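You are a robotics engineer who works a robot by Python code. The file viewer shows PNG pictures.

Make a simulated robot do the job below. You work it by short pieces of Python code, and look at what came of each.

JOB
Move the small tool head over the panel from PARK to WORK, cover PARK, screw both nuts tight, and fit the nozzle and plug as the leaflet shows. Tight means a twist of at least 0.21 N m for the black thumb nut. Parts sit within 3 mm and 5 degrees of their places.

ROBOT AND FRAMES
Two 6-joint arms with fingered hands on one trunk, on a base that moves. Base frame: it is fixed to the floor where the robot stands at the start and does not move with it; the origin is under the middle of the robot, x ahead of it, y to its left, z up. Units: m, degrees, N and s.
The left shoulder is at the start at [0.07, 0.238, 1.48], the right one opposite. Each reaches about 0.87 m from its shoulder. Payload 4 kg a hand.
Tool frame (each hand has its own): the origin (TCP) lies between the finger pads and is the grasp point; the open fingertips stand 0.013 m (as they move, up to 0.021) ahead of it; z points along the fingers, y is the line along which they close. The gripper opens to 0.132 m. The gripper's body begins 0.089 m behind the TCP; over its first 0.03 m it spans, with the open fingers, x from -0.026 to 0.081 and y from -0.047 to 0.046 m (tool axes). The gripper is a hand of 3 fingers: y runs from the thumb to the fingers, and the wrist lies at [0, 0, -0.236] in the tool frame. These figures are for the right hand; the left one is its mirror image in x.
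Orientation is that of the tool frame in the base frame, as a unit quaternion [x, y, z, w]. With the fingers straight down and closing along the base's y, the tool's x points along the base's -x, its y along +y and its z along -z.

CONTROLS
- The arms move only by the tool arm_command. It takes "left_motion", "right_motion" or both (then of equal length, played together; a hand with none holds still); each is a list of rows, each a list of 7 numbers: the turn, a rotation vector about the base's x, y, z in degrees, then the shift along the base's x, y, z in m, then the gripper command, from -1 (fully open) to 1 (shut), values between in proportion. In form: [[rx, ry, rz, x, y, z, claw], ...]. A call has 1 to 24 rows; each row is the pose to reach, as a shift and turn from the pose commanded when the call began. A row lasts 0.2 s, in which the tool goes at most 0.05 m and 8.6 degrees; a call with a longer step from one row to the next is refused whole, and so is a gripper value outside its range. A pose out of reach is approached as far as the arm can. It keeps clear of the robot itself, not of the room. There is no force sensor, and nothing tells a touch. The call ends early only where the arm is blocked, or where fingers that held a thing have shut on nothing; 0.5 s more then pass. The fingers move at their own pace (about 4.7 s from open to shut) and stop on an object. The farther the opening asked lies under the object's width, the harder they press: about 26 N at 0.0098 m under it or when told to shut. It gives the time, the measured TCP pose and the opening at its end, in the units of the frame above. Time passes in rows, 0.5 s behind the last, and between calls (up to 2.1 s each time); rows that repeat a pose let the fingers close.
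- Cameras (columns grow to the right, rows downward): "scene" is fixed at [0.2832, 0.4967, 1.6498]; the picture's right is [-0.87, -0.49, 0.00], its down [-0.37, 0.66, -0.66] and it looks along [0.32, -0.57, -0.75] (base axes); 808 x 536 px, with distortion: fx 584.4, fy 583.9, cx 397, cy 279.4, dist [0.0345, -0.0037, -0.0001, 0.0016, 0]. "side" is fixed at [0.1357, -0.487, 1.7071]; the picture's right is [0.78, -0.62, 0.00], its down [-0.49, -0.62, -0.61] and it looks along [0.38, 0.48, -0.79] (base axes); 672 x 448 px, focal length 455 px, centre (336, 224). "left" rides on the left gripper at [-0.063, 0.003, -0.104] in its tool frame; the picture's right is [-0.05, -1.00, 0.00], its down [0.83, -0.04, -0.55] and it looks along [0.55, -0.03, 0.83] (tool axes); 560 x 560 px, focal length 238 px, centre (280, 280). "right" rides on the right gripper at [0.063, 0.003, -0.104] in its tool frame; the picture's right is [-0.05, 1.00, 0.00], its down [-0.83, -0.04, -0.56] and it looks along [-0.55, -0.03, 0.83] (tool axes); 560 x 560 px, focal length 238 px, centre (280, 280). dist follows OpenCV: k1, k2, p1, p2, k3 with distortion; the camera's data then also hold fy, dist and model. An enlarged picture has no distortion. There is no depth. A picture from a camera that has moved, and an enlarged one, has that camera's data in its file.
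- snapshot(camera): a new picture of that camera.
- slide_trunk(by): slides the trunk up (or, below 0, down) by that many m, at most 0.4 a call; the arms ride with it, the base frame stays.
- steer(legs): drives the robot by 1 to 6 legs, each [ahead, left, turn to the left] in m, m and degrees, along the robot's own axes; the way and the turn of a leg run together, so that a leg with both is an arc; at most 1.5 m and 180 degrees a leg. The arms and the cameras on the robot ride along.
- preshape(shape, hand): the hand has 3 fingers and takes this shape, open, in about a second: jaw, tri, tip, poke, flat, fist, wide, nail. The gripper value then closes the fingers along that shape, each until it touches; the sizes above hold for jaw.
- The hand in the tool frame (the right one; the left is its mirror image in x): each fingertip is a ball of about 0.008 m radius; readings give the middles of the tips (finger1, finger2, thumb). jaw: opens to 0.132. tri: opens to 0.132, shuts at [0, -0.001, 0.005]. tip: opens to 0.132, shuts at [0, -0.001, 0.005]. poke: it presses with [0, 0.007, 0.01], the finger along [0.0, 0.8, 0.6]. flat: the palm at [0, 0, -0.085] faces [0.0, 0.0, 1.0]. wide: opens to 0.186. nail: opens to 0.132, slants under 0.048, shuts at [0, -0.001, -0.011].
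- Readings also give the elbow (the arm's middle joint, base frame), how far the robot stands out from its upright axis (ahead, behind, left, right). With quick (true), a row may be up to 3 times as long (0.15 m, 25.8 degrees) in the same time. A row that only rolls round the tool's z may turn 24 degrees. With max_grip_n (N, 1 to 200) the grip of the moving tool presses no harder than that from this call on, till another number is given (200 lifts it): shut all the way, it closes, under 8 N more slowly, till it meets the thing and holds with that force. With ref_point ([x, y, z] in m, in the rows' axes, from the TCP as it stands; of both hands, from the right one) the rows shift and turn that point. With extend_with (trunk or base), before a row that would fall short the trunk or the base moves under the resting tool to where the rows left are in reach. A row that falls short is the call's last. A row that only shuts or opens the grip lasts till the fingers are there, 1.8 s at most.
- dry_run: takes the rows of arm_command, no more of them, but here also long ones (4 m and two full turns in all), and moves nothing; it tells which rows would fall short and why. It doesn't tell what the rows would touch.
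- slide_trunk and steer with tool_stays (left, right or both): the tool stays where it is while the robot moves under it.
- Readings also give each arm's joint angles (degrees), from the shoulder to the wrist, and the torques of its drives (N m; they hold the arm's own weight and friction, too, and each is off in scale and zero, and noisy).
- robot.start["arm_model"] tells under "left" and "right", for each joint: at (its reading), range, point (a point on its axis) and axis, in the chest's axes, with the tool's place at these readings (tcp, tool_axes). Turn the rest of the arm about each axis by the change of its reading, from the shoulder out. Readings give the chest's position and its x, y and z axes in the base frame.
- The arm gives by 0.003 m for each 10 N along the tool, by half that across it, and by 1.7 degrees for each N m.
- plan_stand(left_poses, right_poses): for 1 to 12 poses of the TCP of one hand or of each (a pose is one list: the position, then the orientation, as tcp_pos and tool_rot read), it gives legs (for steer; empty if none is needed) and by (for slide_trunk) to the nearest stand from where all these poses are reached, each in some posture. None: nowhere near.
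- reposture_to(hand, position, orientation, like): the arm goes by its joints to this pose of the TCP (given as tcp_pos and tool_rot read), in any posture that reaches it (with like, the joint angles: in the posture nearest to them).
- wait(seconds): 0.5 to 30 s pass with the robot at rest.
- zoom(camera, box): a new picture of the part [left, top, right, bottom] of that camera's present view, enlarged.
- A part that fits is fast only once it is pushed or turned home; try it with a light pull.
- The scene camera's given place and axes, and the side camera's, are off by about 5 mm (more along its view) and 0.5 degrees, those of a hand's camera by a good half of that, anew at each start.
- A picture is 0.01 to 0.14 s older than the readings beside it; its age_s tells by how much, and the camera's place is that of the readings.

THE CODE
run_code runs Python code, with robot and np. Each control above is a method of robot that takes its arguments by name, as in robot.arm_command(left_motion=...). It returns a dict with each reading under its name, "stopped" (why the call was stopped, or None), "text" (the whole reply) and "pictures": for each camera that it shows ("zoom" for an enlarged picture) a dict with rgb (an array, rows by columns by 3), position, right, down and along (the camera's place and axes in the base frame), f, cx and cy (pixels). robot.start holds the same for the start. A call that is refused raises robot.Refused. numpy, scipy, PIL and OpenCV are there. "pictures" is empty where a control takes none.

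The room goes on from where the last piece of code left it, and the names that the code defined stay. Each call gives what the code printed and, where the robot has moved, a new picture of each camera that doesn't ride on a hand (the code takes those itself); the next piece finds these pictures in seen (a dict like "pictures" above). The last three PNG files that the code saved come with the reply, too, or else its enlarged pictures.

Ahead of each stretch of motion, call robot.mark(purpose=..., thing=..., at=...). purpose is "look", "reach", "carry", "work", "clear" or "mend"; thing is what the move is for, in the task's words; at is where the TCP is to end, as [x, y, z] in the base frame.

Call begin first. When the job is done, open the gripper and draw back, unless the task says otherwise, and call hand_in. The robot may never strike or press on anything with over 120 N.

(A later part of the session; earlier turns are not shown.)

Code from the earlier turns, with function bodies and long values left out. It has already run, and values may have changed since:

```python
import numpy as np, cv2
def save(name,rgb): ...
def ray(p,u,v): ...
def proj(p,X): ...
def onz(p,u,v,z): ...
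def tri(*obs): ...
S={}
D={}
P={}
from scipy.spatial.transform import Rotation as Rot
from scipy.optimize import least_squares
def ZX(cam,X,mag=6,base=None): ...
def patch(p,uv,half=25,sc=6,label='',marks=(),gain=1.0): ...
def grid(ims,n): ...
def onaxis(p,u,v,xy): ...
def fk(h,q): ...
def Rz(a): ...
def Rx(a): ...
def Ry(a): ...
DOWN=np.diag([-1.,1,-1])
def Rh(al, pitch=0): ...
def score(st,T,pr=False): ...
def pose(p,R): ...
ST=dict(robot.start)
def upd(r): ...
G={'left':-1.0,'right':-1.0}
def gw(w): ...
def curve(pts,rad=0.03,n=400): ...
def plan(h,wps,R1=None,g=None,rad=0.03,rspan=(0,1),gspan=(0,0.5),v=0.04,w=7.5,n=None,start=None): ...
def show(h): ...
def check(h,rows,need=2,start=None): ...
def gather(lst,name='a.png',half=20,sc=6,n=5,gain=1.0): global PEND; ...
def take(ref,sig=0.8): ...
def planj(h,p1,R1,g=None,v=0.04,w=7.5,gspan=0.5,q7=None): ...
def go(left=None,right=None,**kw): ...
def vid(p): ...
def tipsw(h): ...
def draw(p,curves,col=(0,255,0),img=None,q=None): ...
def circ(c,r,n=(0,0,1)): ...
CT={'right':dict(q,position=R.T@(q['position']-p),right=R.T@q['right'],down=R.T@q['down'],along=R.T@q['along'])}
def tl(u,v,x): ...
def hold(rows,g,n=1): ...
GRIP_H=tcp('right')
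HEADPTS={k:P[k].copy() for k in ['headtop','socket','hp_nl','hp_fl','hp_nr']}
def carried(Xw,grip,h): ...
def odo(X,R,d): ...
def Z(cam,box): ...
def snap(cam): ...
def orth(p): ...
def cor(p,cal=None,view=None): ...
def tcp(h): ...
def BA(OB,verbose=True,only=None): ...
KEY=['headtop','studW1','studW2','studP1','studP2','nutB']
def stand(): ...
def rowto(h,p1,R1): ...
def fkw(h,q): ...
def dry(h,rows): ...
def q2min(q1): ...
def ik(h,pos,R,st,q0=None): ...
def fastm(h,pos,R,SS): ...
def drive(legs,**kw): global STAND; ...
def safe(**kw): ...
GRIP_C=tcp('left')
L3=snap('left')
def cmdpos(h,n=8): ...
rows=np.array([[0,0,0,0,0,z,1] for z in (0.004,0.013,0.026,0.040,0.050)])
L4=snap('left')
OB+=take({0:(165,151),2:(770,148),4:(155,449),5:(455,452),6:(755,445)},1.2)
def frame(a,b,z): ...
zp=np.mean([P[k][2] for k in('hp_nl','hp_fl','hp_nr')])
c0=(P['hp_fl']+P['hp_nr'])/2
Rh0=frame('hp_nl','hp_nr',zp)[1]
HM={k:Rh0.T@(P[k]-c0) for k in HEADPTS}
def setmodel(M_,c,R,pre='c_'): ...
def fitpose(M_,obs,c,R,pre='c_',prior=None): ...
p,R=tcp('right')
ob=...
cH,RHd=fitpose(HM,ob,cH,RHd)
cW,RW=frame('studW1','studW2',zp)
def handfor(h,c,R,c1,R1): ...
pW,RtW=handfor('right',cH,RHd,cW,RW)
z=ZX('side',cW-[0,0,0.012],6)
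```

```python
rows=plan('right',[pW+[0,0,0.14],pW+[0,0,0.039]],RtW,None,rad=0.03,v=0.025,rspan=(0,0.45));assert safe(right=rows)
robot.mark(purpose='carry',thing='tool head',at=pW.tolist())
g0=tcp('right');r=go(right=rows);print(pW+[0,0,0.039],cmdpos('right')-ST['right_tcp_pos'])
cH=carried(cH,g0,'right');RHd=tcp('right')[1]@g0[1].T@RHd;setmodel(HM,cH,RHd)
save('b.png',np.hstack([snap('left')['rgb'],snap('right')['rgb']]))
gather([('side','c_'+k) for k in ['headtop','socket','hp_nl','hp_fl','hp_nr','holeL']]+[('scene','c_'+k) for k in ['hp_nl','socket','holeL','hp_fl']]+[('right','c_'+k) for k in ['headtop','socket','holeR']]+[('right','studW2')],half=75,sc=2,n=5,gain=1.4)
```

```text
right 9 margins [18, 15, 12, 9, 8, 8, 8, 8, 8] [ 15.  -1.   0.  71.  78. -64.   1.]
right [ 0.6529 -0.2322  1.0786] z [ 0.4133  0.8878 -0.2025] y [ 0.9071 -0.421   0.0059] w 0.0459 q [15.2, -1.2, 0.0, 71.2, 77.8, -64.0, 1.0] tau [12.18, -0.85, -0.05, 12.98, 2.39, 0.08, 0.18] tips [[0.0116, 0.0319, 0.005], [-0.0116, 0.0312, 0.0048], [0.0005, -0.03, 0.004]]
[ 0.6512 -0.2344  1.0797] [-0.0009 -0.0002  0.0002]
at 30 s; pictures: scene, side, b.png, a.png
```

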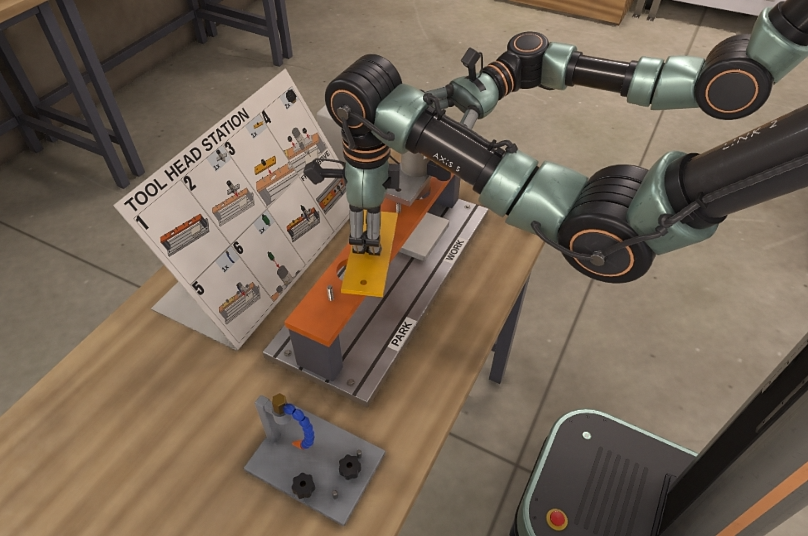

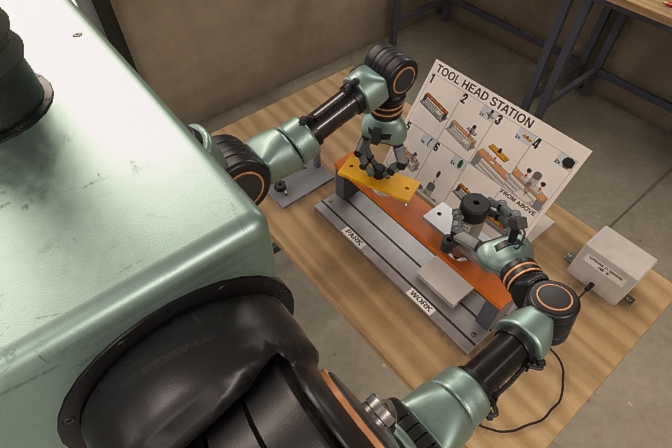

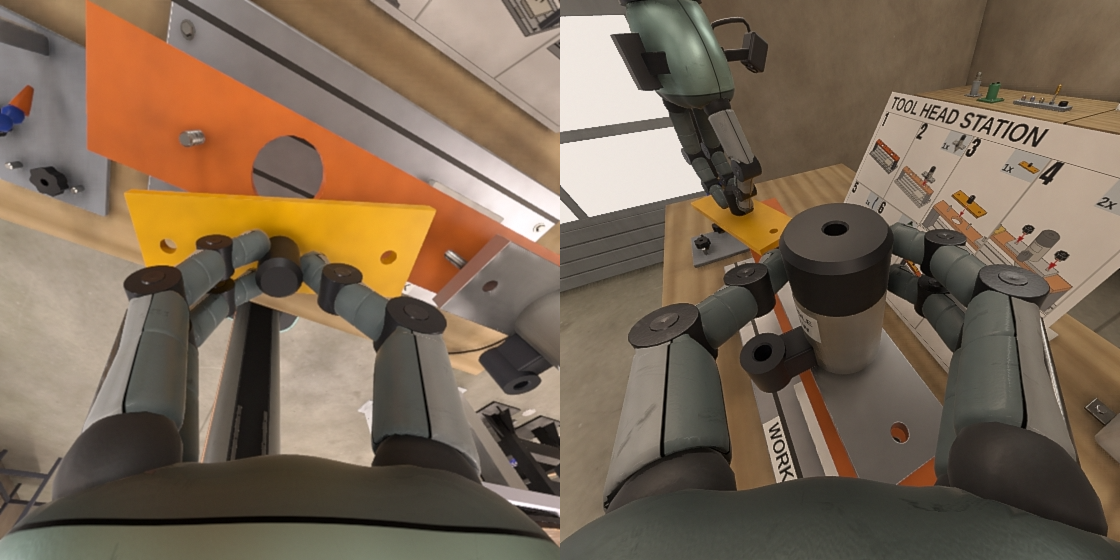

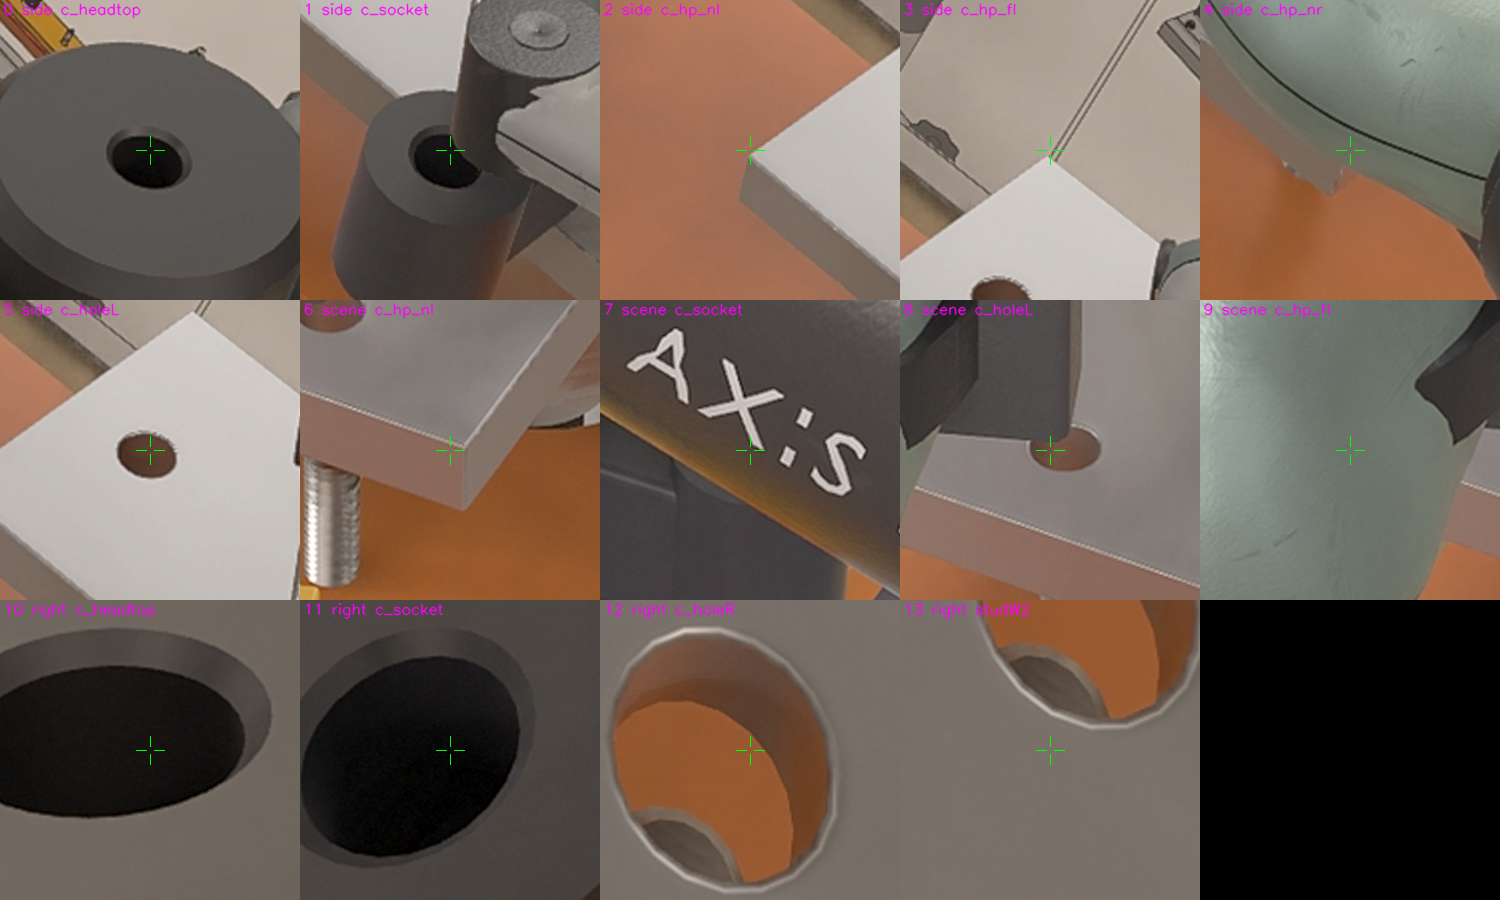

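```python
ob=take({0:(149,157),1:(448,155),2:(749,154),3:(1048,155),5:(146,454),6:(464,447),8:(1065,448)},0.6)+take({10:(104,722),11:(404,747),12:(722,760)},2)+take({13:(1035,723)},2.5)
gather([('left','c_'+k) for k in ['socket','hp_nl','hp_fl','holeL']]+[('left','studP1'),('left','nutB'),('right','nutB'),('right','pegB')],half=75,sc=2,n=4,gain=1.4)
```

```text
at 30 s; pictures: a.png
```

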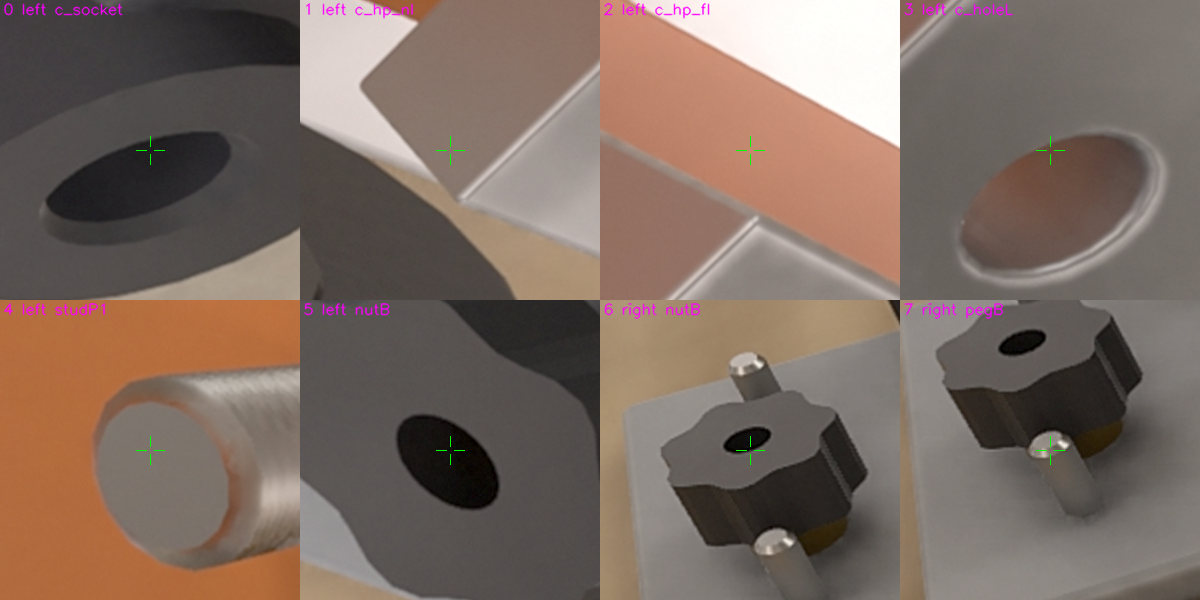

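```python
ob+=take({0:(147,188),1:(460,200),2:(758,219),3:(1061,206),4:(163,476),5:(448,462),6:(747,439),7:(1048,441)},2)
def fitpose(M_,obs,c,R,pre='c_',prior=None):
    vs=sorted({vid(o[1]) for o in obs if o[1]['cam'] in('left','right')})
    def f(x):
        Rr=Rot.from_rotvec(x[3:6]).as_matrix()@R;V={v:x[6+6*i:12+6*i] for i,v in enumerate(vs)}
        r=np.concatenate([(proj(cor(p,view=V),c+x[:3]+Rr@M_[k[len(pre):]] if k.startswith(pre) else P[k])[0]-[u,v])/s for k,p,u,v,s in obs])
        r=np.r_[r,(x[6:].reshape(-1,6)/np.r_[[np.radians(0.15)]*3,[0.0008]*3]).ravel()]
        return r if prior is None else np.r_[r,x[:6]/np.array(prior)]
    s=least_squares(f,np.zeros(6+6*len(vs)),x_scale=0.001);Rr=Rot.from_rotvec(s.x[3:6]).as_matrix()@R
    print('res',s.fun.round(1),'\nsd',np.sqrt(np.diag(np.linalg.inv(s.jac.T@s.jac)))[:6]*[1,1,1,57,57,57],'\npose',c+s.x[:3],Rot.from_matrix(Rr).as_euler('xyz',degrees=True))
    return c+s.x[:3],Rr
print(cH)
cH,RHd=fitpose(HM,ob,cH,RHd)
for k,s in(('holeL','studW1'),('holeR','studW2')): print(k,cH+RHd@(HM[k]-[0,0,0.012])-P[s])
```

```text
[ 0.6553 -0.2304  1.0048]
res [-0.3 -0.3 -0.4  1.5 -1.6  0.8 -0.3 -0.4  1.2  0.8 -0.2 -0.8 -1.3 -1.5
  0.1  0.5 -0.2 -0.2 -0.4 -0.4  0.8  0.5  1.   1.1 -0.5  0.2 -0.1 -1.1
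 -1.2 -0.3  0.3 -0.1  0.2 -0.2  0.   0.2 -0.3 -0.3 -0.5  0.6  0.2 -1.3
 -1.9  0.1 -0.4 -0.1 -0.1  0.8  1.5  0.3] 
sd [0.0001 0.0001 0.0001 0.0878 0.1025 0.0768] 
pose [ 0.6536 -0.2312  1.0054] [-0.1039 -0.1298  1.6028]
holeL [0.0001 0.0011 0.0093]
holeR [0.0003 0.0011 0.0095]
at 30 s; pictures: none, as the robot has not moved
```

```python
robot.mark(purpose='carry',thing='tool head',at=pW.tolist())
d=cW-cH;z0=tcp('right')[0][2]
rows=np.array([[0,0,0,d[0]*f,d[1]*f,-z,1] for f,z in ((0.7,0.003),(1,0.007),(1,0.012),(1,0.017))]);assert safe(right=rows)
r=go(right=rows);dz=z0-tcp('right')[0][2];print(dz)
assert dz>0.0145 and ST['right_joint torques'][3]>11
rest=-d[2]-0.017+0.001
rows=np.array([[0,0,0,0,0,-rest*f,1] for f in (0.25,0.55,0.85,1)]);r=go(right=rows);print(z0-tcp('right')[0][2])
setmodel(HM,cW,RW)
save('b.png',np.hstack([snap('left')['rgb'],snap('right')['rgb']]))
gather([('side','c_'+k) for k in ['headtop','socket','hp_nl','holeL']]+[('scene','c_'+k) for k in ['hp_nl','socket','holeL']]+[('right','c_holeR')],half=75,sc=2,n=4,gain=1.4)
```

```text
right 4 margins [8, 8, 8, 8] [ 16.  -1.   0.  66.  80. -63.  -3.]
right [ 0.6513 -0.2337  1.0612] z [ 0.4122  0.8885 -0.2017] y [ 0.9075 -0.42    0.0046] w 0.0459 q [15.7, -1.0, 0.0, 67.4, 79.5, -63.3, -2.6] tau [12.0, -1.34, -0.24, 13.2, 2.43, -0.25, 0.12] tips [[0.0116, 0.0319, 0.005], [-0.0116, 0.0312, 0.0048], [0.0005, -0.03, 0.004]]
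0.017400000000000082
right [ 0.652  -0.2333  1.0408] z [ 0.4142  0.8877 -0.2013] y [ 0.9068 -0.4216  0.0067] w 0.0459 q [16.8, -1.0, 0.0, 61.8, 81.9, -62.6, -7.6] tau [10.46, -1.26, -0.23, 12.01, 2.09, -0.8, 0.19] tips [[0.0116, 0.0319, 0.005], [-0.0116, 0.0312, 0.0048], [0.0005, -0.03, 0.004]]
0.037800000000000056
at 32 s; pictures: scene, side, b.png, a.png
```

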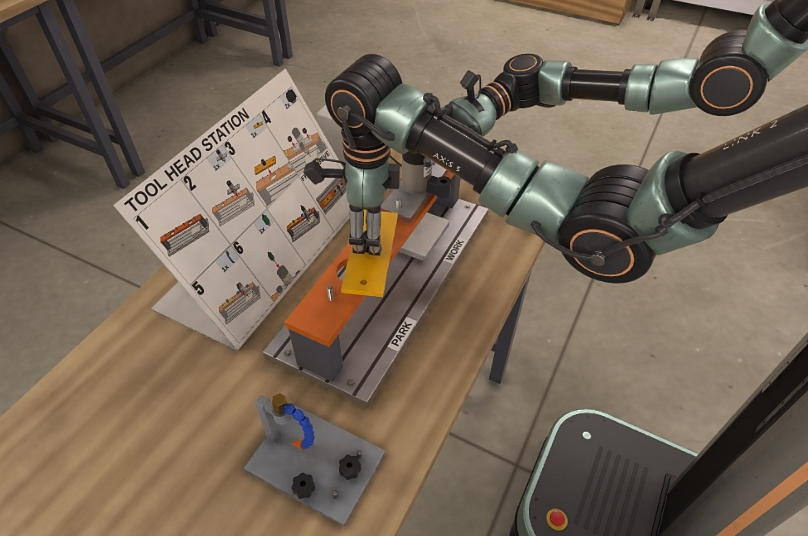

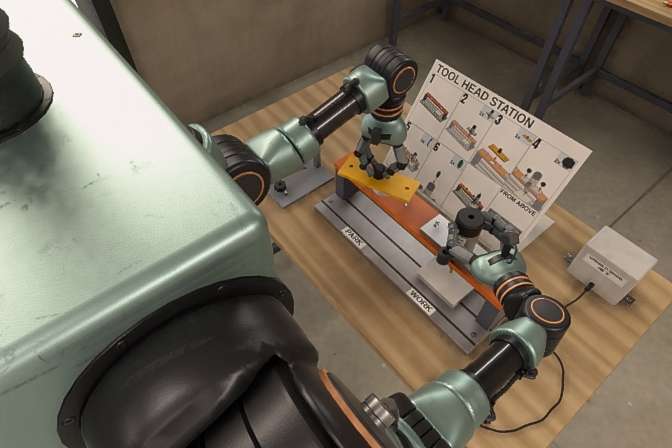

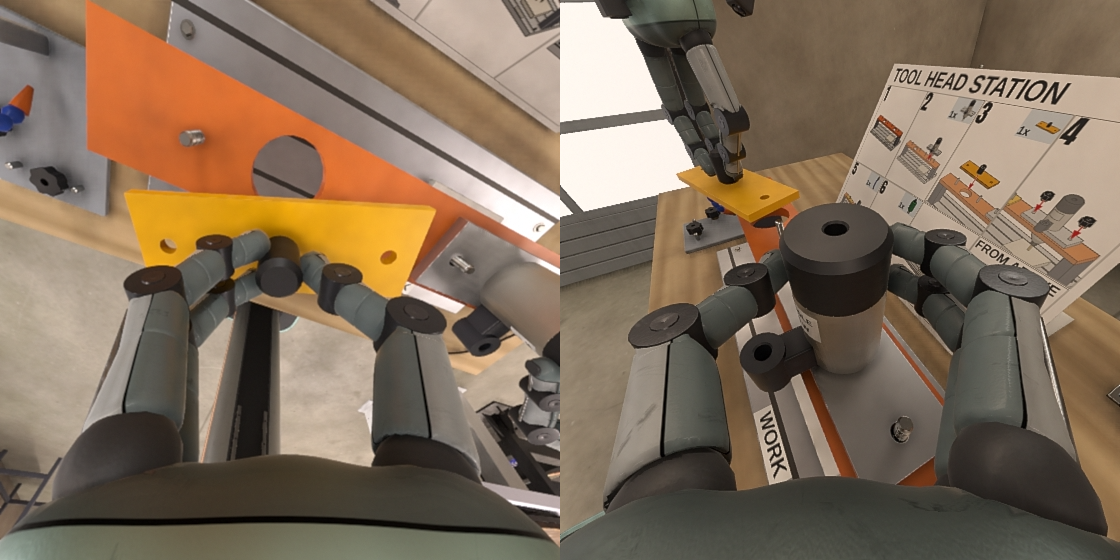

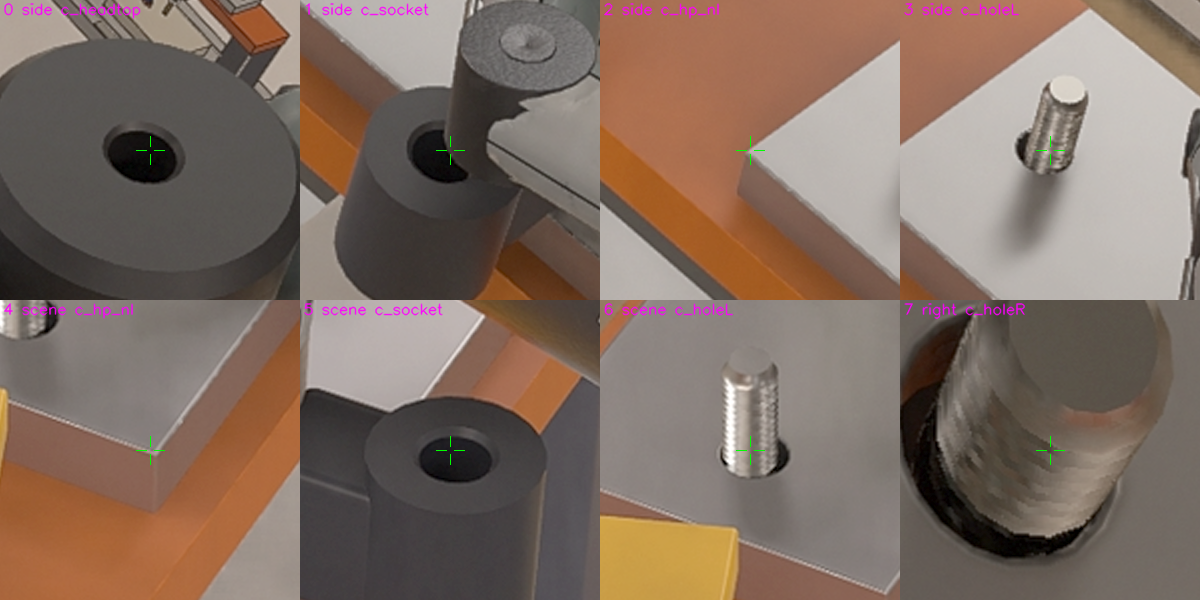

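```python
CN=['cov_nl','cov_fl','cov_nr','cov_fr'];cc0=np.mean([P[k] for k in CN],0);Rc0=frame('cov_nl','cov_nr',0)[1]
CM={k:Rc0.T@(P[k]-cc0) for k in CN};CM['hL']=np.array([0,.066,0]);CM['hR']=np.array([0,-.066,0])
cC=carried(cc0,GRIP_C,'left');RCd=tcp('left')[1]@GRIP_C[1].T@Rc0;setmodel(CM,cC,RCd)
gather([('side','c_'+k) for k in ['cov_nl','cov_nr','hL','hR']]+[('scene','c_'+k) for k in ['cov_nl','cov_fl','cov_nr','hL']]+[('left','c_'+k) for k in ['hL','hR','cov_fl','cov_fr']],half=75,sc=2,n=4,gain=1.2)
```

```text
at 32 s; pictures: a.png
```

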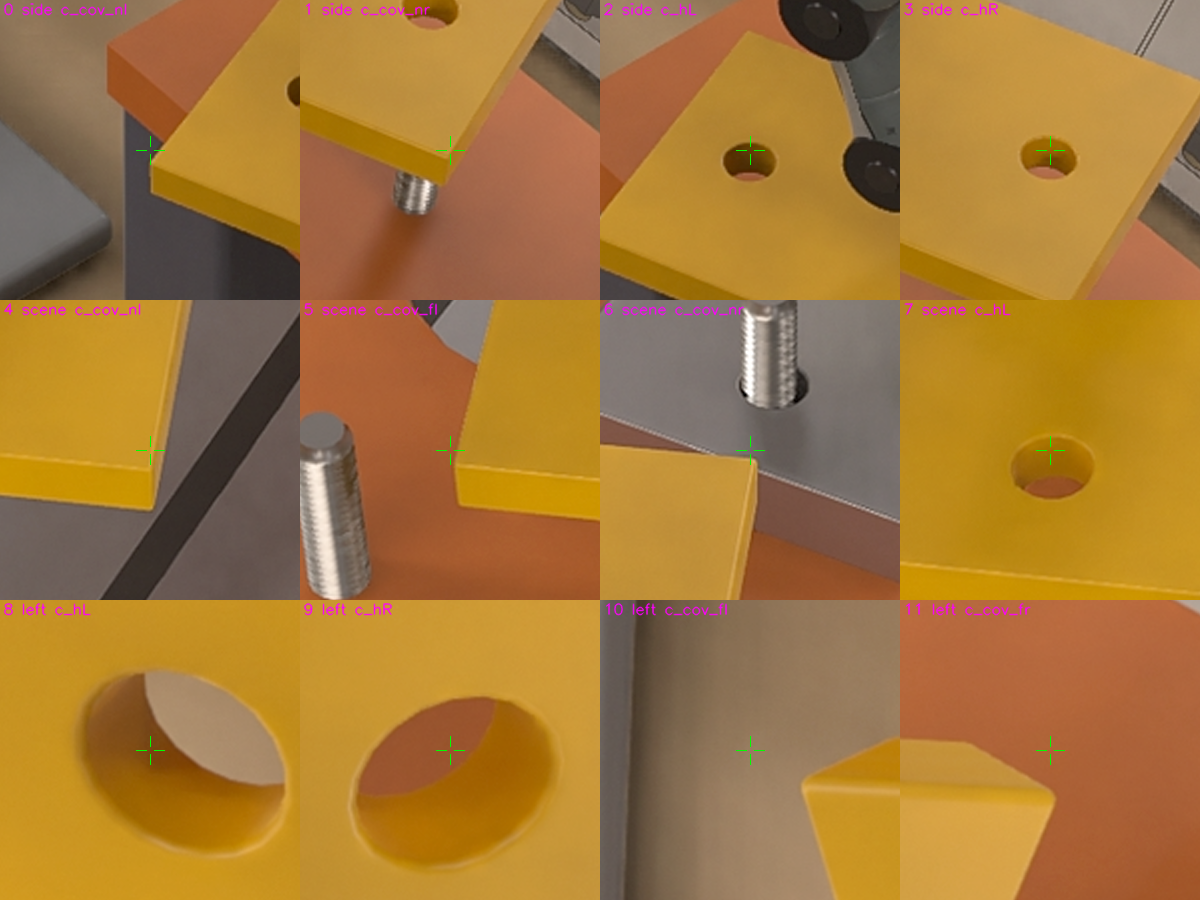

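```python
ob=take({0:(150,162),1:(447,157),2:(749,161),3:(1049,158),4:(153,468),5:(455,464),6:(757,458),7:(1053,467)},0.6)+take({8:(184,764),9:(455,784),10:(802,786),11:(1057,797)},2.5)
cC,RCd=fitpose(CM,ob,cC,RCd)
cP,RP=frame('studP1','studP2',cc0[2]);pP,RtP=handfor('left',cC,RCd,cP,RP);print(pP)
p,R=tcp('right');back=p-0.11*R[:,2]+[-0.015,0,0.01]
G0=G['right'];G['right']=gw(0.075);rr=plan('right',[p-0.05*R[:,2],back],None,None,v=0.035);G['right']=G0
rr=np.vstack([[0,0,0,0,0,0,gw(0.075)],rr]);assert safe(right=rr)
robot.mark(purpose='clear',thing='tool head',at=back.tolist());r=go(right=rr)
rows=plan('left',[pP+[0,0,0.037]],RtP,None,v=0.02,w=6);assert safe(left=rows)
robot.mark(purpose='carry',thing='cover',at=pP.tolist())
g0=tcp('left');r=go(left=rows);print(pP+[0,0,0.037])
cC=carried(cC,g0,'left');RCd=tcp('left')[1]@g0[1].T@RCd;setmodel(CM,cC,RCd)
save('b.png',np.hstack([snap('left')['rgb'],snap('right')['rgb']]))
gather([('side','c_'+k) for k in ['cov_nl','cov_nr','hL','hR']]+[('scene','c_'+k) for k in ['cov_nl','cov_fl','cov_nr','hL']],half=50,sc=3,n=4,gain=1.2)
```

```text
res [-0.9  1.  -0.3  0.5 -0.   0.8 -1.3 -0.4 -0.4 -0.1 -0.8  0.2 -0.7 -0.4
  0.5 -1.6  0.3  0.7 -0.2  0.1  0.  -1.  -0.3 -0.1  0.7 -0.6  0.4 -0.5
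 -1.8  0.4] 
sd [0.0001 0.0001 0.0001 0.0981 0.231  0.0541] 
pose [ 0.6171 -0.0189  1.0129] [-0.6111 -0.3964 22.0454]
[ 0.6485 -0.0142  0.984 ]
right 6 margins [8, 10, 13, 16, 20, 22] [  4.  13.   0.  82.  92. -66.   0.]
right [ 0.5898 -0.3296  1.0715] z [ 0.4142  0.8877 -0.2013] y [ 0.9068 -0.4216  0.0067] w 0.0732 q [4.0, 12.9, 0.0, 82.4, 91.8, -66.0, 0.8] tau [5.31, 3.21, -0.35, 6.88, 0.62, -0.06, 0.17] tips [[0.0109, 0.0447, 0.0048], [-0.0122, 0.0453, 0.0046], [-0.0004, -0.0457, 0.0038]]
left 5 margins [7, 8, 8, 9, 10] [ 36.  -5.   0.  63.  -5. -99.  94.]
left [ 0.6494 -0.0124  1.0207] z [-0.0042  0.0099 -0.9999] y [-0.0387  0.9992  0.0101] w 0.0174 q [35.6, -4.6, 0.0, 63.9, -4.4, -99.5, 93.6] tau [24.22, -0.71, 0.04, 7.04, 0.09, 0.04, -0.03] tips [[-0.0122, 0.0138, 0.0054], [0.0114, 0.0155, 0.0048], [0.0, -0.0171, 0.0023]]
[ 0.6485 -0.0142  1.021 ]
at 37 s; pictures: scene, side, b.png, a.png
```

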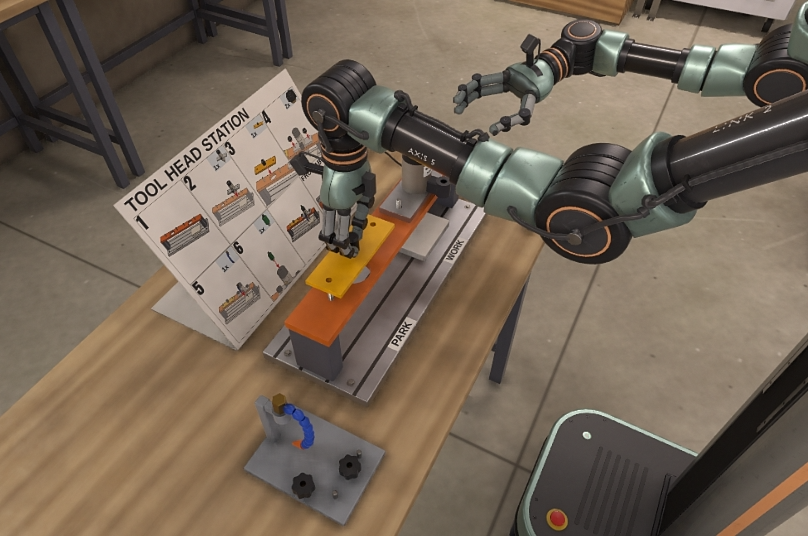

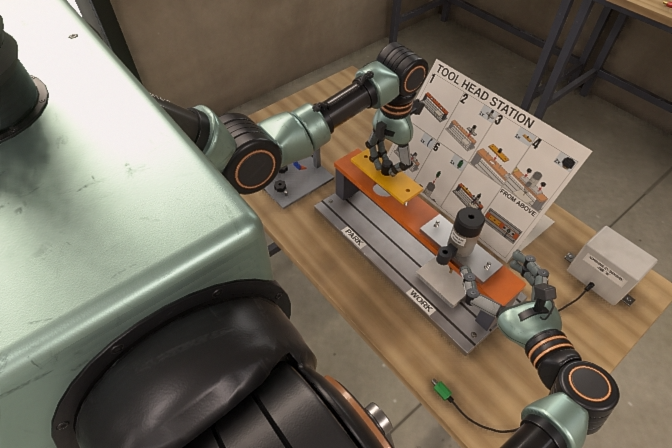

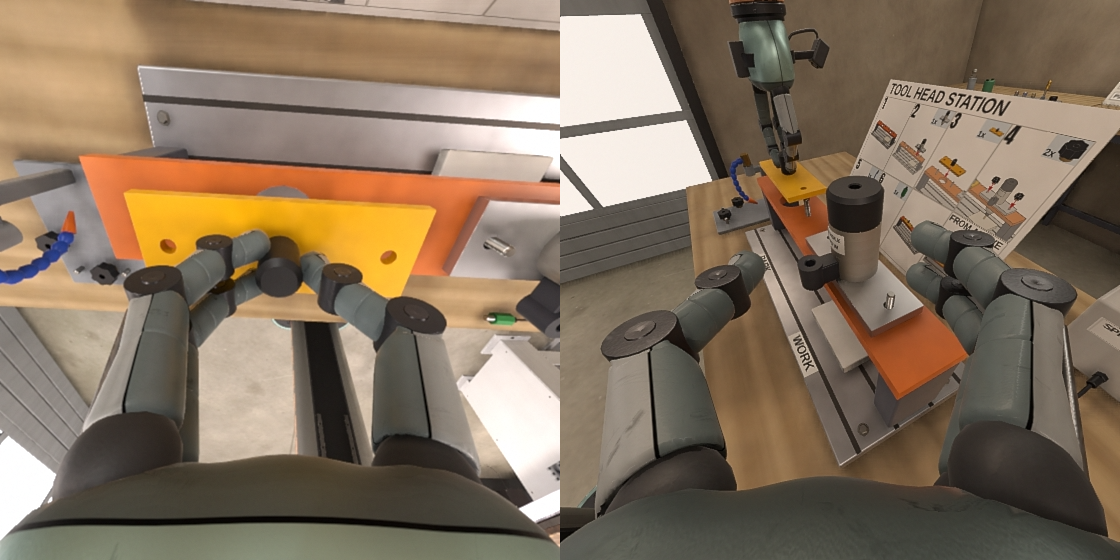

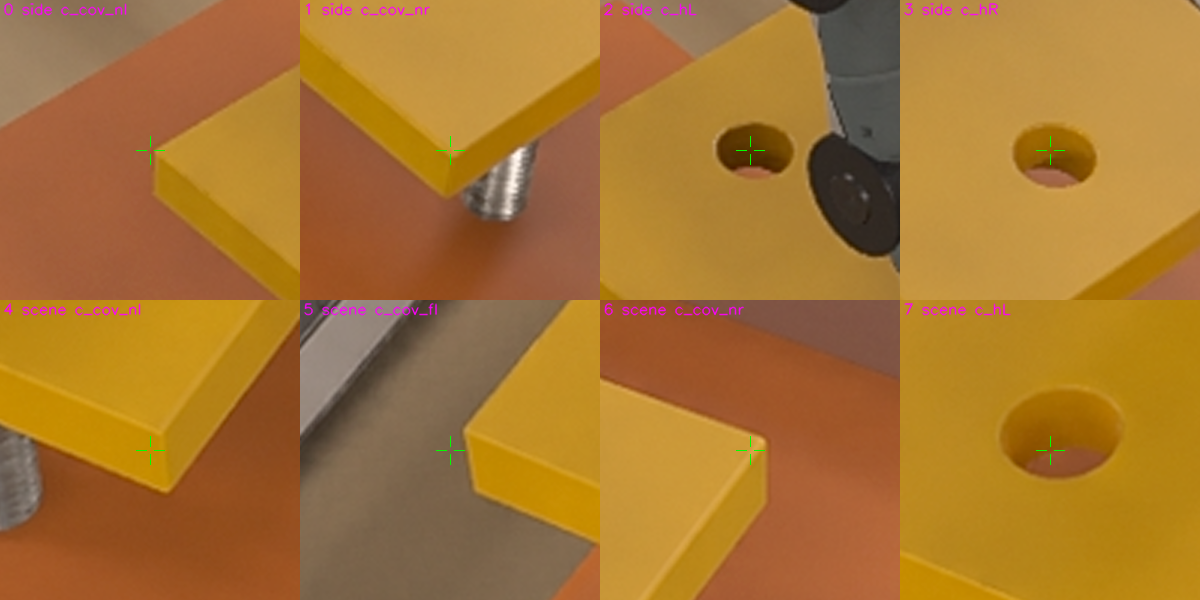

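```python
ob=take({0:(156,153),1:(452,158),2:(755,151),3:(1055,155),4:(164,432),5:(463,429),6:(768,437),7:(1062,433)},0.6)
print(cC);cC,RCd=fitpose(CM,ob,cC,RCd)
for k,s in(('hL','studP1'),('hR','studP2')): print(k,cC+RCd@(CM[k]-[0,0,0.008])-P[s])
d=cP-cC;yaw=np.degrees(Rot.from_matrix(RP@RCd.T).as_rotvec())[2];print(d,yaw);assert np.linalg.norm(d[:2])<0.003
z0=tcp('left')[0][2];t0=ST['left_joint torques'][0]
robot.mark(purpose='carry',thing='cover',at=pP.tolist())
rows=np.array([[0,0,yaw*f,d[0]*f,d[1]*f,-z,1] for f,z in ((1,0.003),(1,0.008),(1,0.013))]);assert safe(left=rows)
r=go(left=rows);dz=z0-tcp('left')[0][2];print(dz)
assert dz>0.0105 and ST['left_joint torques'][3]>5.5
rest=-d[2]-0.013+0.0007
rows=np.array([[0,0,0,0,0,-rest*f,1] for f in (0.25,0.55,0.85,1)]);r=go(left=rows);print(z0-tcp('left')[0][2])
setmodel(CM,cP,RP);setmodel(HM,cW,RW)
gather([('side','c_'+k) for k in ['cov_nl','cov_nr','hL','hR']]+[('scene','c_'+k) for k in ['cov_nl','cov_fl','cov_nr','hL']],half=75,sc=2,n=4,gain=1.2)
```

```text
[ 0.6477 -0.01    0.9989]
res [-0.6 -0.3  0.5 -0.7  0.3  0.6 -0.4  0.4 -0.8  0.6  0.2 -0.1 -0.3  0.3
  0.8 -0.8] 
sd [0.0001 0.0001 0.0001 0.089  0.2551 0.0657] 
pose [ 0.647  -0.0115  0.9999] [ 0.0501 -0.1442  1.7481]
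hL [-0.0009  0.0004  0.008 ]
hR [-0.0004  0.0007  0.0079]
[ 0.0006 -0.0006 -0.0372] -0.2196359999128064
left 3 margins [10, 10, 10] [ 36.  -5.   0.  60.  -4. -96.  94.]
left [ 0.6487 -0.0147  1.0075] z [-0.0041  0.0099 -0.9999] y [-0.0287  0.9995  0.0101] w 0.0174 q [35.7, -4.7, 0.0, 61.1, -4.4, -96.9, 93.3] tau [24.47, -0.67, -0.06, 7.19, 0.04, 0.04, 0.0] tips [[-0.0122, 0.0138, 0.0054], [0.0114, 0.0155, 0.0048], [0.0, -0.0171, 0.0023]]
0.013199999999999878
left [ 0.6492 -0.0136  0.9833] z [-0.0021  0.01   -0.9999] y [-0.0287  0.9995  0.01  ] w 0.0172 q [35.7, -4.5, 0.0, 56.7, -4.2, -92.5, 93.6] tau [22.24, -0.76, -0.14, 5.89, 0.13, 0.01, -0.03] tips [[-0.0122, 0.0138, 0.0054], [0.0114, 0.0155, 0.0048], [0.0, -0.0171, 0.0023]]
0.03739999999999988
at 39 s; pictures: scene, side, a.png
```

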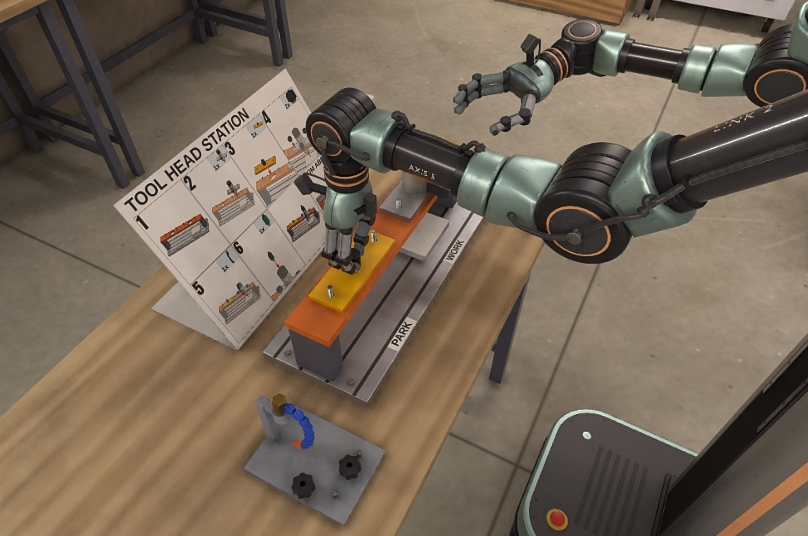

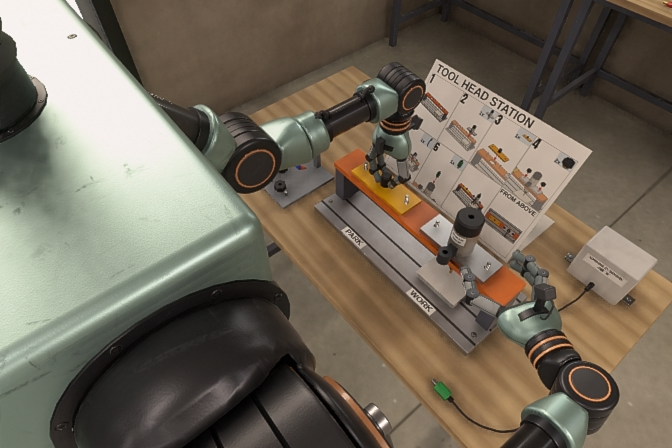

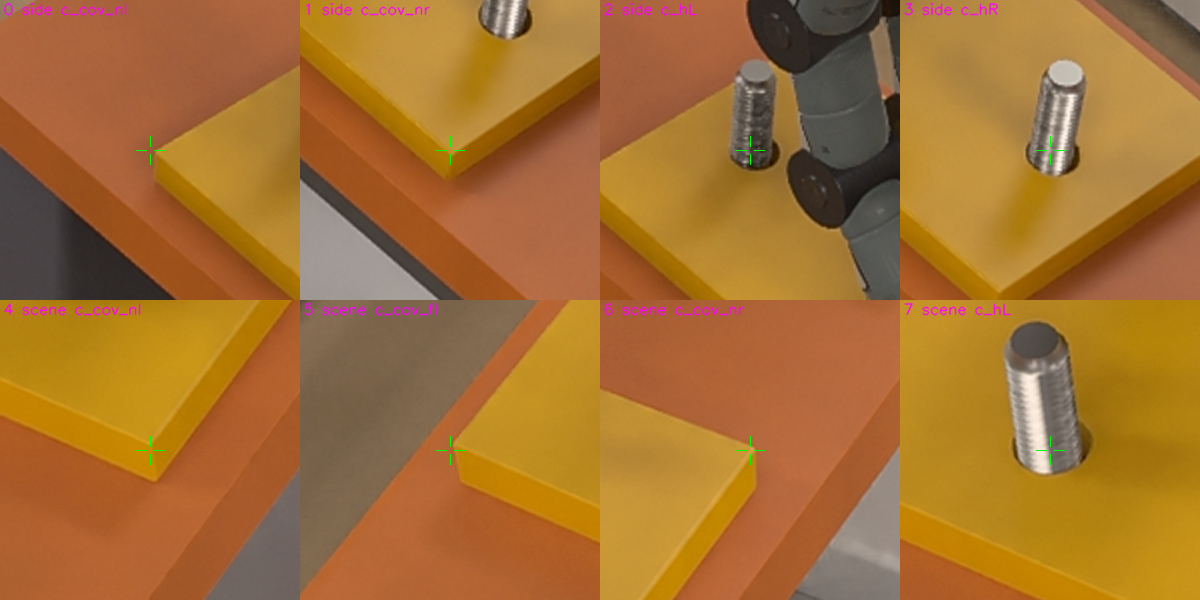

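```python
p,R=tcp('left');q=cor(snap('left'),view={})
CT['left']=dict(q,position=R.T@(q['position']-p),right=R.T@q['right'],down=R.T@q['down'],along=R.T@q['along'])
def tl(u,v,x,h='left'):
    o,d=ray(CT[h],u,v);return o+d*(x-o[0])/d[0]
for n,f,t in (('47',[(179,242),(119,284)],[(371,275),(444,323)]),('17',[(214,241),(153,280)],[(341,272),(416,314)])):
    print(n,'fDIP',tl(*f[0],-0.0225),'fPIP',tl(*f[1],-0.0235),'tDIP',tl(*t[0],-0.011),'tPIP',tl(*t[1],-0.012))
def topview(p,c,half=0.025,res=0.0001,gain=1.8):
    n=int(2*half/res);a=(np.arange(n)-n/2+.5)*res;gx,gy=np.meshgrid(a,-a)
    X=np.stack([c[0]+gx.ravel(),c[1]+gy.ravel(),np.full(n*n,c[2])],1);uv=proj(cor(p),X).astype(np.float32)
    im=cv2.remap(p['rgb'],uv[:,0].reshape(n,n),uv[:,1].reshape(n,n),cv2.INTER_CUBIC)
    return (255*(im/255.)**(1/gain)).astype(np.uint8)
ims=[]
for k in('nutA','nutB','hex'):
    im=topview(ZX('scene',P[k]),P[k])
    for r_ in ((160,180) if k!='hex' else (80,)): cv2.circle(im,(250,250),r_,(0,255,0),1)
    ims.append(im)
save('a.png',np.hstack(ims))
z=ZX('side',p+[0,0,0.045],5);z2=ZX('scene',p+[0,0,0.045],5);FZ=(z,z2)
save('b.png',np.hstack([z['rgb'],z2['rgb'][:448]]))
```

```text
47 fDIP [-0.0225  0.0397 -0.0235] fPIP [-0.0235  0.0454 -0.0541] tDIP [-0.011  -0.0387 -0.0236] tPIP [-0.012  -0.0528 -0.0528]
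17 fDIP [-0.0225  0.0267 -0.0213] fPIP [-0.0235  0.0372 -0.0515] tDIP [-0.011  -0.0262 -0.0222] tPIP [-0.012  -0.0455 -0.0489]
at 39 s; pictures: a.png, b.png
```

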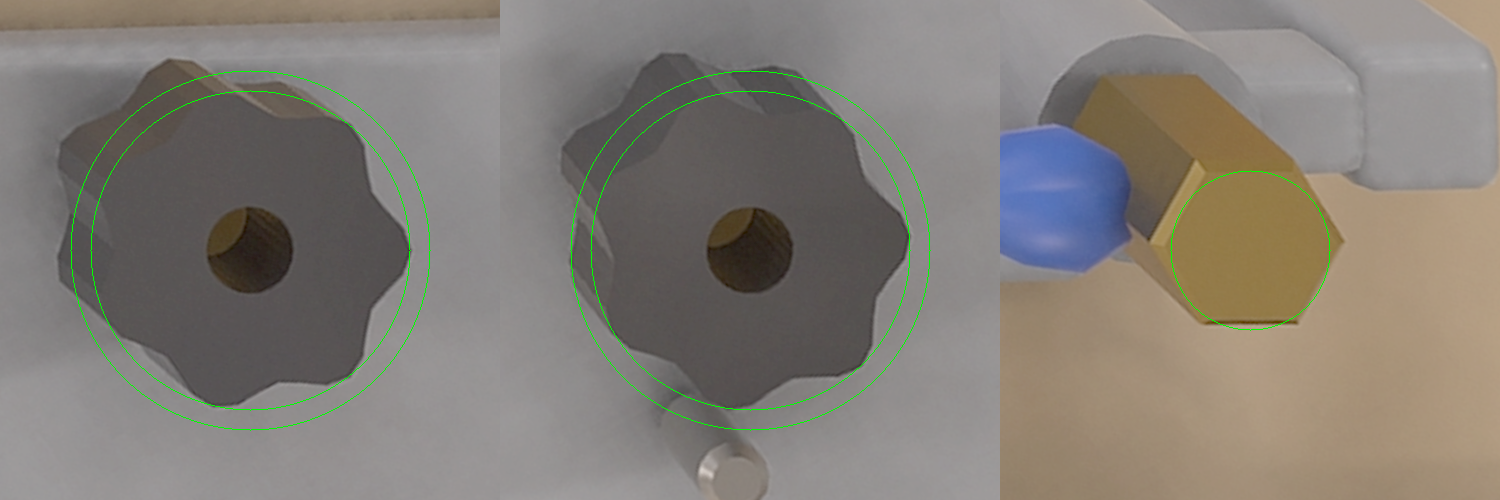

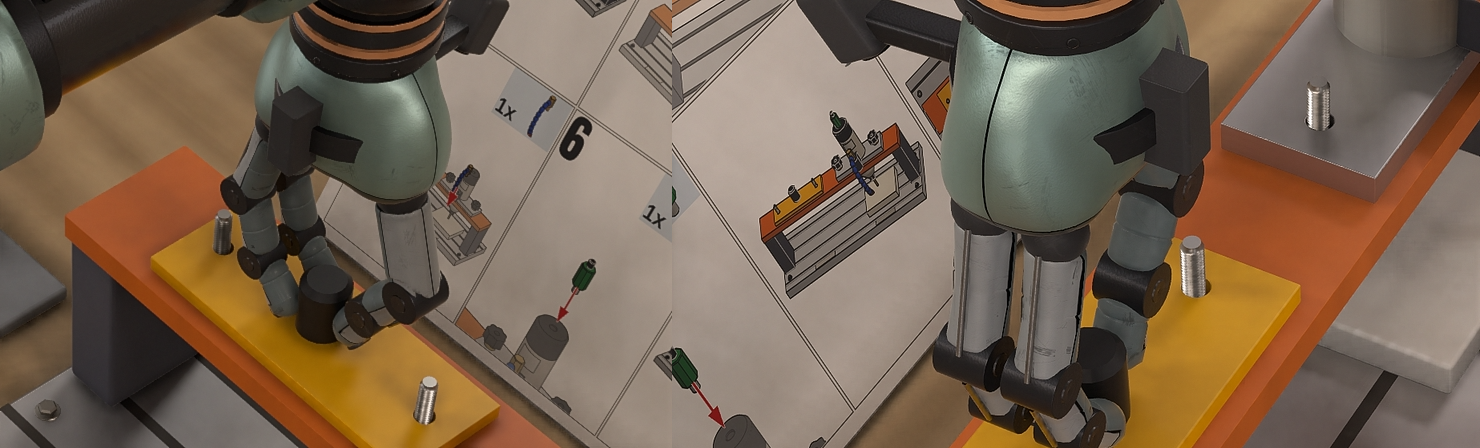

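```python
bd=[(356,80),(336,98),(325,123),(322,149),(323,172),(328,192),(335,208),(347,222)];bs=[(311,88),(345,106),(368,133),(378,162),(383,183),(382,198),(378,208),(368,215)]
HOSE=[]
for a,b in zip(bd,bs):
    X,e=tri((cor(D['tray']),*a),(cor(S['tray']),*b));HOSE.append(X);print(X,X-P['hex'],e)
HOSE=np.array(HOSE)
post,e=tri((cor(D['tray']),434,68),(cor(S['tray']),213,54));print('post',post,e)
print('hex bottom',tri((cor(D['tray']),399,87),(cor(S['tray']),299,88)) , onaxis(D['tray'],385,96.5,P['hex']+Rz(1.5)@[-0.0046,-0.008,0]))
def seg(a,b,r,n=8): return [list(np.array(a)+(np.array(b)-np.array(a))*t)+[r] for t in np.linspace(0,1,n)]
def box(lo,hi,r=0.004):
    ax=[np.linspace(l+r,h-r,max(2,int((h-l)/0.006))) for l,h in zip(lo,hi)];return [[x,y,z,r] for x in ax[0] for y in ax[1] for z in ax[2]]
def handmodel(h,w):
    W=[.017,.047,.0845,.132];I=lambda v:np.interp(w,W,v);o=[]
    for x,s,dip,pip,mcp in((.012,1,[.0267,.0397,.0558,.066],[.0372,.0454,.0568,.053],.03),(-.012,1,[.0267,.0397,.0558,.066],[.0372,.0454,.0568,.053],.03),(0,-1,[.0262,.0387,.055,.067],[.0455,.0528,.0614,.057],.035)):
        t=[x,s*(w/2+.008),.005];d=[x,s*I(dip),-.0225];p_=[x,s*I(pip),-.052];m=[x,s*mcp,-.097]
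        o+=seg(t,d,.008)+seg(d,p_,.009)+seg(p_,m,.010)
        for c,r_,hl in((d,.009,.0105),(p_,.0105,.0115)):
            o+=[[c[0]+sx*(hl-.001),c[1]+(r_-.001)*np.cos(a),c[2]+(r_-.001)*np.sin(a),.001] for sx in(-1,0,1) for a in np.linspace(0,6.28,10)]
    o+=box([-.028,-.047,-.14],[.028,.046,-.087],.014)+seg([0,0,-.16],[0,0,-.2],.04,3)+[[0,0,-.236,.06]]
    cam=np.array(box([.05,-.016,-.122],[.083,.02,-.089])+seg([.03,0,-.125],[.06,0,-.112],.01)+box([-.052,-.012,-.145],[-.03,.012,-.1]))
    if h=='left': cam[:,0]*=-1
    return np.vstack([o,cam])
def clear(h,p,R,w,obs,extra=None):
    H=handmodel(h,w)
    if extra is not None: H=np.vstack([H,extra])
    X=H[:,:3]@R.T+p;O=np.array(obs);from scipy.spatial.distance import cdist
    return (cdist(X,O[:,:3])-H[:,3:]-O[:,3]).min()
def cyl(c,r,z0,z1,e=0.002): return [[c[0]+(r-e)*f*np.cos(a),c[1]+(r-e)*f*np.sin(a),z,e] for a in np.linspace(0,6.283,int(r*1400)+6) for f,z in [(1,z) for z in np.linspace(z0+e,z1-e,max(2,int((z1-z0)/.005)))]+[(.66,z1-e),(.33,z1-e)]]
O_hose=sum([seg(a,b,.0075,4) for a,b in zip(HOSE,HOSE[1:])],[])+seg(P['hex']-[0,0,.004],P['hex']-[0,0,.045],.012)
O_post=seg(post-[0,0,.004],post*[1,1,0]+[0,0,.83],.0105,20)
O_peg=seg(P['pegA']-[0,0,.003],P['pegA']-[0,0,.018],.0038)+seg(P['pegB']-[0,0,.003],P['pegB']-[0,0,.018],.0038)
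for k,ph,other in(('nutB',5,'nutA'),('nutA',0,'nutB')):
    for j in range(-2,4):
        psi=ph-90+51.43*j;R_=Rz(psi)@DOWN;p_=P[k]+[0,0,-0.003]-0.001*R_[:,1]
        print(k,round(psi,1),[round(min(clear('left',p_+[0,0,dz],R_,.040,O) for dz in np.arange(0,.13,.01))*1000,1) for O in(O_hose+O_post,O_peg,cyl(P[other],.016,.828,.852))])
```

```text
[0.5898 0.2372 0.9578] [-0.0142  0.0003 -0.0138] [0.0002, 0.0002]
[0.5764 0.2358 0.9543] [-0.0276 -0.0012 -0.0172] [0.0003, 0.0003]
[0.5684 0.2359 0.942 ] [-0.0356 -0.0011 -0.0296] [0.0007, 0.0007]
[0.5657 0.2374 0.9247] [-0.0383  0.0004 -0.0468] [0.001, 0.001]
[0.5652 0.2379 0.9089] [-0.0388  0.0009 -0.0627] [0.0009, 0.0009]
[0.5674 0.238  0.8938] [-0.0366  0.001  -0.0778] [0.0006, 0.0006]
[0.5709 0.2378 0.8807] [-0.0332  0.0008 -0.0909] [0.0002, 0.0002]
[0.5774 0.2376 0.8669] [-0.0266  0.0006 -0.1047] [0.0001, 0.0001]
post [0.6374 0.2373 0.9403] [0.0003, 0.0003]
hex bottom (array([0.6063, 0.2323, 0.9429]), [0.0058, 0.0058]) (np.float64(0.9476), 0.0011)
nutB -187.9 [np.float64(2.8), np.float64(-3.5), np.float64(19.0)]
nutB -136.4 [np.float64(12.7), np.float64(-2.0), np.float64(42.6)]
nutB -85.0 [np.float64(-3.8), np.float64(19.8), np.float64(17.5)]
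nutB -33.6 [np.float64(8.0), np.float64(1.4), np.float64(14.5)]
nutB 17.9 [np.float64(-9.7), np.float64(-3.1), np.float64(21.1)]
nutB 69.3 [np.float64(1.5), np.float64(16.2), np.float64(41.6)]
nutA -192.9 [np.float64(-7.8), np.float64(15.7), np.float64(12.0)]
nutA -141.4 [np.float64(-12.8), np.float64(31.7), np.float64(31.2)]
nutA -90.0 [np.float64(-2.6), np.float64(7.1), np.float64(30.5)]
nutA -38.6 [np.float64(-14.8), np.float64(14.9), np.float64(12.4)]
nutA 12.9 [np.float64(-14.9), np.float64(32.7), np.float64(29.6)]
nutA 64.3 [np.float64(-4.9), np.float64(7.6), np.float64(32.0)]
at 39 s; pictures: none, as the robot has not moved
```

```python
p,R=tcp('left');H=handmodel('left',0.017);X=H[:,:3]@R.T+p
ims=[]
for cam,mag in(('side',4),('scene',4),('right',4)):
    z=ZX(cam,p+[0.015,0,0.075],mag);q=cor(z);m=np.zeros(z['rgb'].shape[:2],np.uint8)
    for x,r_ in zip(X,H[:,3]): cv2.fillPoly(m,[proj(q,circ(x,r_,x-q['position'])).round().astype(np.int32)],255)
    im=z['rgb'].copy();cv2.drawContours(im,cv2.findContours(m,cv2.RETR_EXTERNAL,cv2.CHAIN_APPROX_NONE)[0],-1,(0,255,0),1);z['rgb']=im
    ims.append(patch(z,proj(q,p+[0.015,0,0.075])[0],260,1))
save('a.png',np.hstack(ims))
for k,other in(('nutB','nutA'),('nutA','nutB')):
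    for psi in list(range(-160,-15,8))+list(range(60,125,10)):
        R_=Rz(psi)@DOWN;p_=P[k]+[0,0,-0.003]-0.001*R_[:,1]
        print(k,psi,round(1000*clear('left',p_,R_,.038,O_hose+O_post),1),[float(round(min(clear('left',p_+[0,0,dz],R_,.038,O) for dz in np.arange(0,.13,.01))*1000,1)) for O in(O_hose+O_post,O_peg)])
```

```text
nutB -160 2.5 [2.5, -7.4]
nutB -152 5.9 [5.9, -8.2]
nutB -144 11.1 [11.1, -6.0]
nutB -136 12.5 [12.5, -2.7]
nutB -128 8.8 [8.8, 0.8]
nutB -120 5.3 [4.9, 4.3]
nutB -112 -0.5 [-1.5, 7.8]
nutB -104 -6.5 [-8.0, 11.2]
nutB -96 -5.2 [-6.0, 14.5]
nutB -88 -3.8 [-4.7, 17.7]
nutB -80 -3.5 [-4.5, 20.8]
nutB -72 -3.0 [-3.8, 19.1]
nutB -64 -5.2 [-6.0, 15.1]
nutB -56 -6.3 [-7.8, 11.1]
nutB -48 -2.2 [-2.2, 7.4]
nutB -40 3.6 [3.6, 4.0]
nutB -32 9.1 [9.1, 1.5]
nutB -24 5.4 [5.4, 0.2]
nutB -16 -2.4 [-2.4, -3.4]
nutB 60 4.3 [4.3, 11.3]
nutB 70 1.4 [1.4, 16.2]
nutB 80 0.9 [-0.4, 21.2]
nutB 90 -7.4 [-7.4, 17.9]
nutB 100 -12.5 [-13.6, 13.9]
nutB 110 -7.8 [-8.4, 9.7]
nutB 120 -0.8 [-0.8, 5.4]
nutA -160 -7.5 [-8.1, 31.7]
nutA -152 -12.8 [-13.7, 35.5]
nutA -144 -14.2 [-14.2, 32.7]
nutA -136 -9.0 [-10.8, 28.9]
nutA -128 -6.9 [-7.8, 25.0]
nutA -120 -4.1 [-7.4, 21.1]
nutA -112 -0.9 [-3.9, 17.2]
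nutA -104 2.2 [-1.2, 13.5]
nutA -96 0.3 [0.3, 10.1]
nutA -88 -3.0 [-3.0, 7.2]
nutA -80 -6.1 [-6.1, 5.3]
nutA -72 -8.0 [-8.3, 4.7]
nutA -64 -9.3 [-9.9, 5.7]
nutA -56 -12.9 [-13.0, 7.9]
nutA -48 -14.8 [-14.9, 11.0]
nutA -40 -14.7 [-14.8, 14.6]
nutA -32 -13.3 [-13.3, 18.4]
nutA -24 -9.2 [-9.2, 22.2]
nutA -16 -5.2 [-5.2, 26.1]
nutA 60 -5.4 [-7.0, 9.5]
nutA 70 -1.5 [-1.5, 6.1]
nutA 80 3.1 [3.1, 4.2]
nutA 90 0.2 [0.2, 4.7]
nutA 100 -7.0 [-7.0, 7.4]
nutA 110 -8.3 [-8.3, 8.8]
nutA 120 -8.3 [-8.3, 5.5]
at 39 s; pictures: a.png
```

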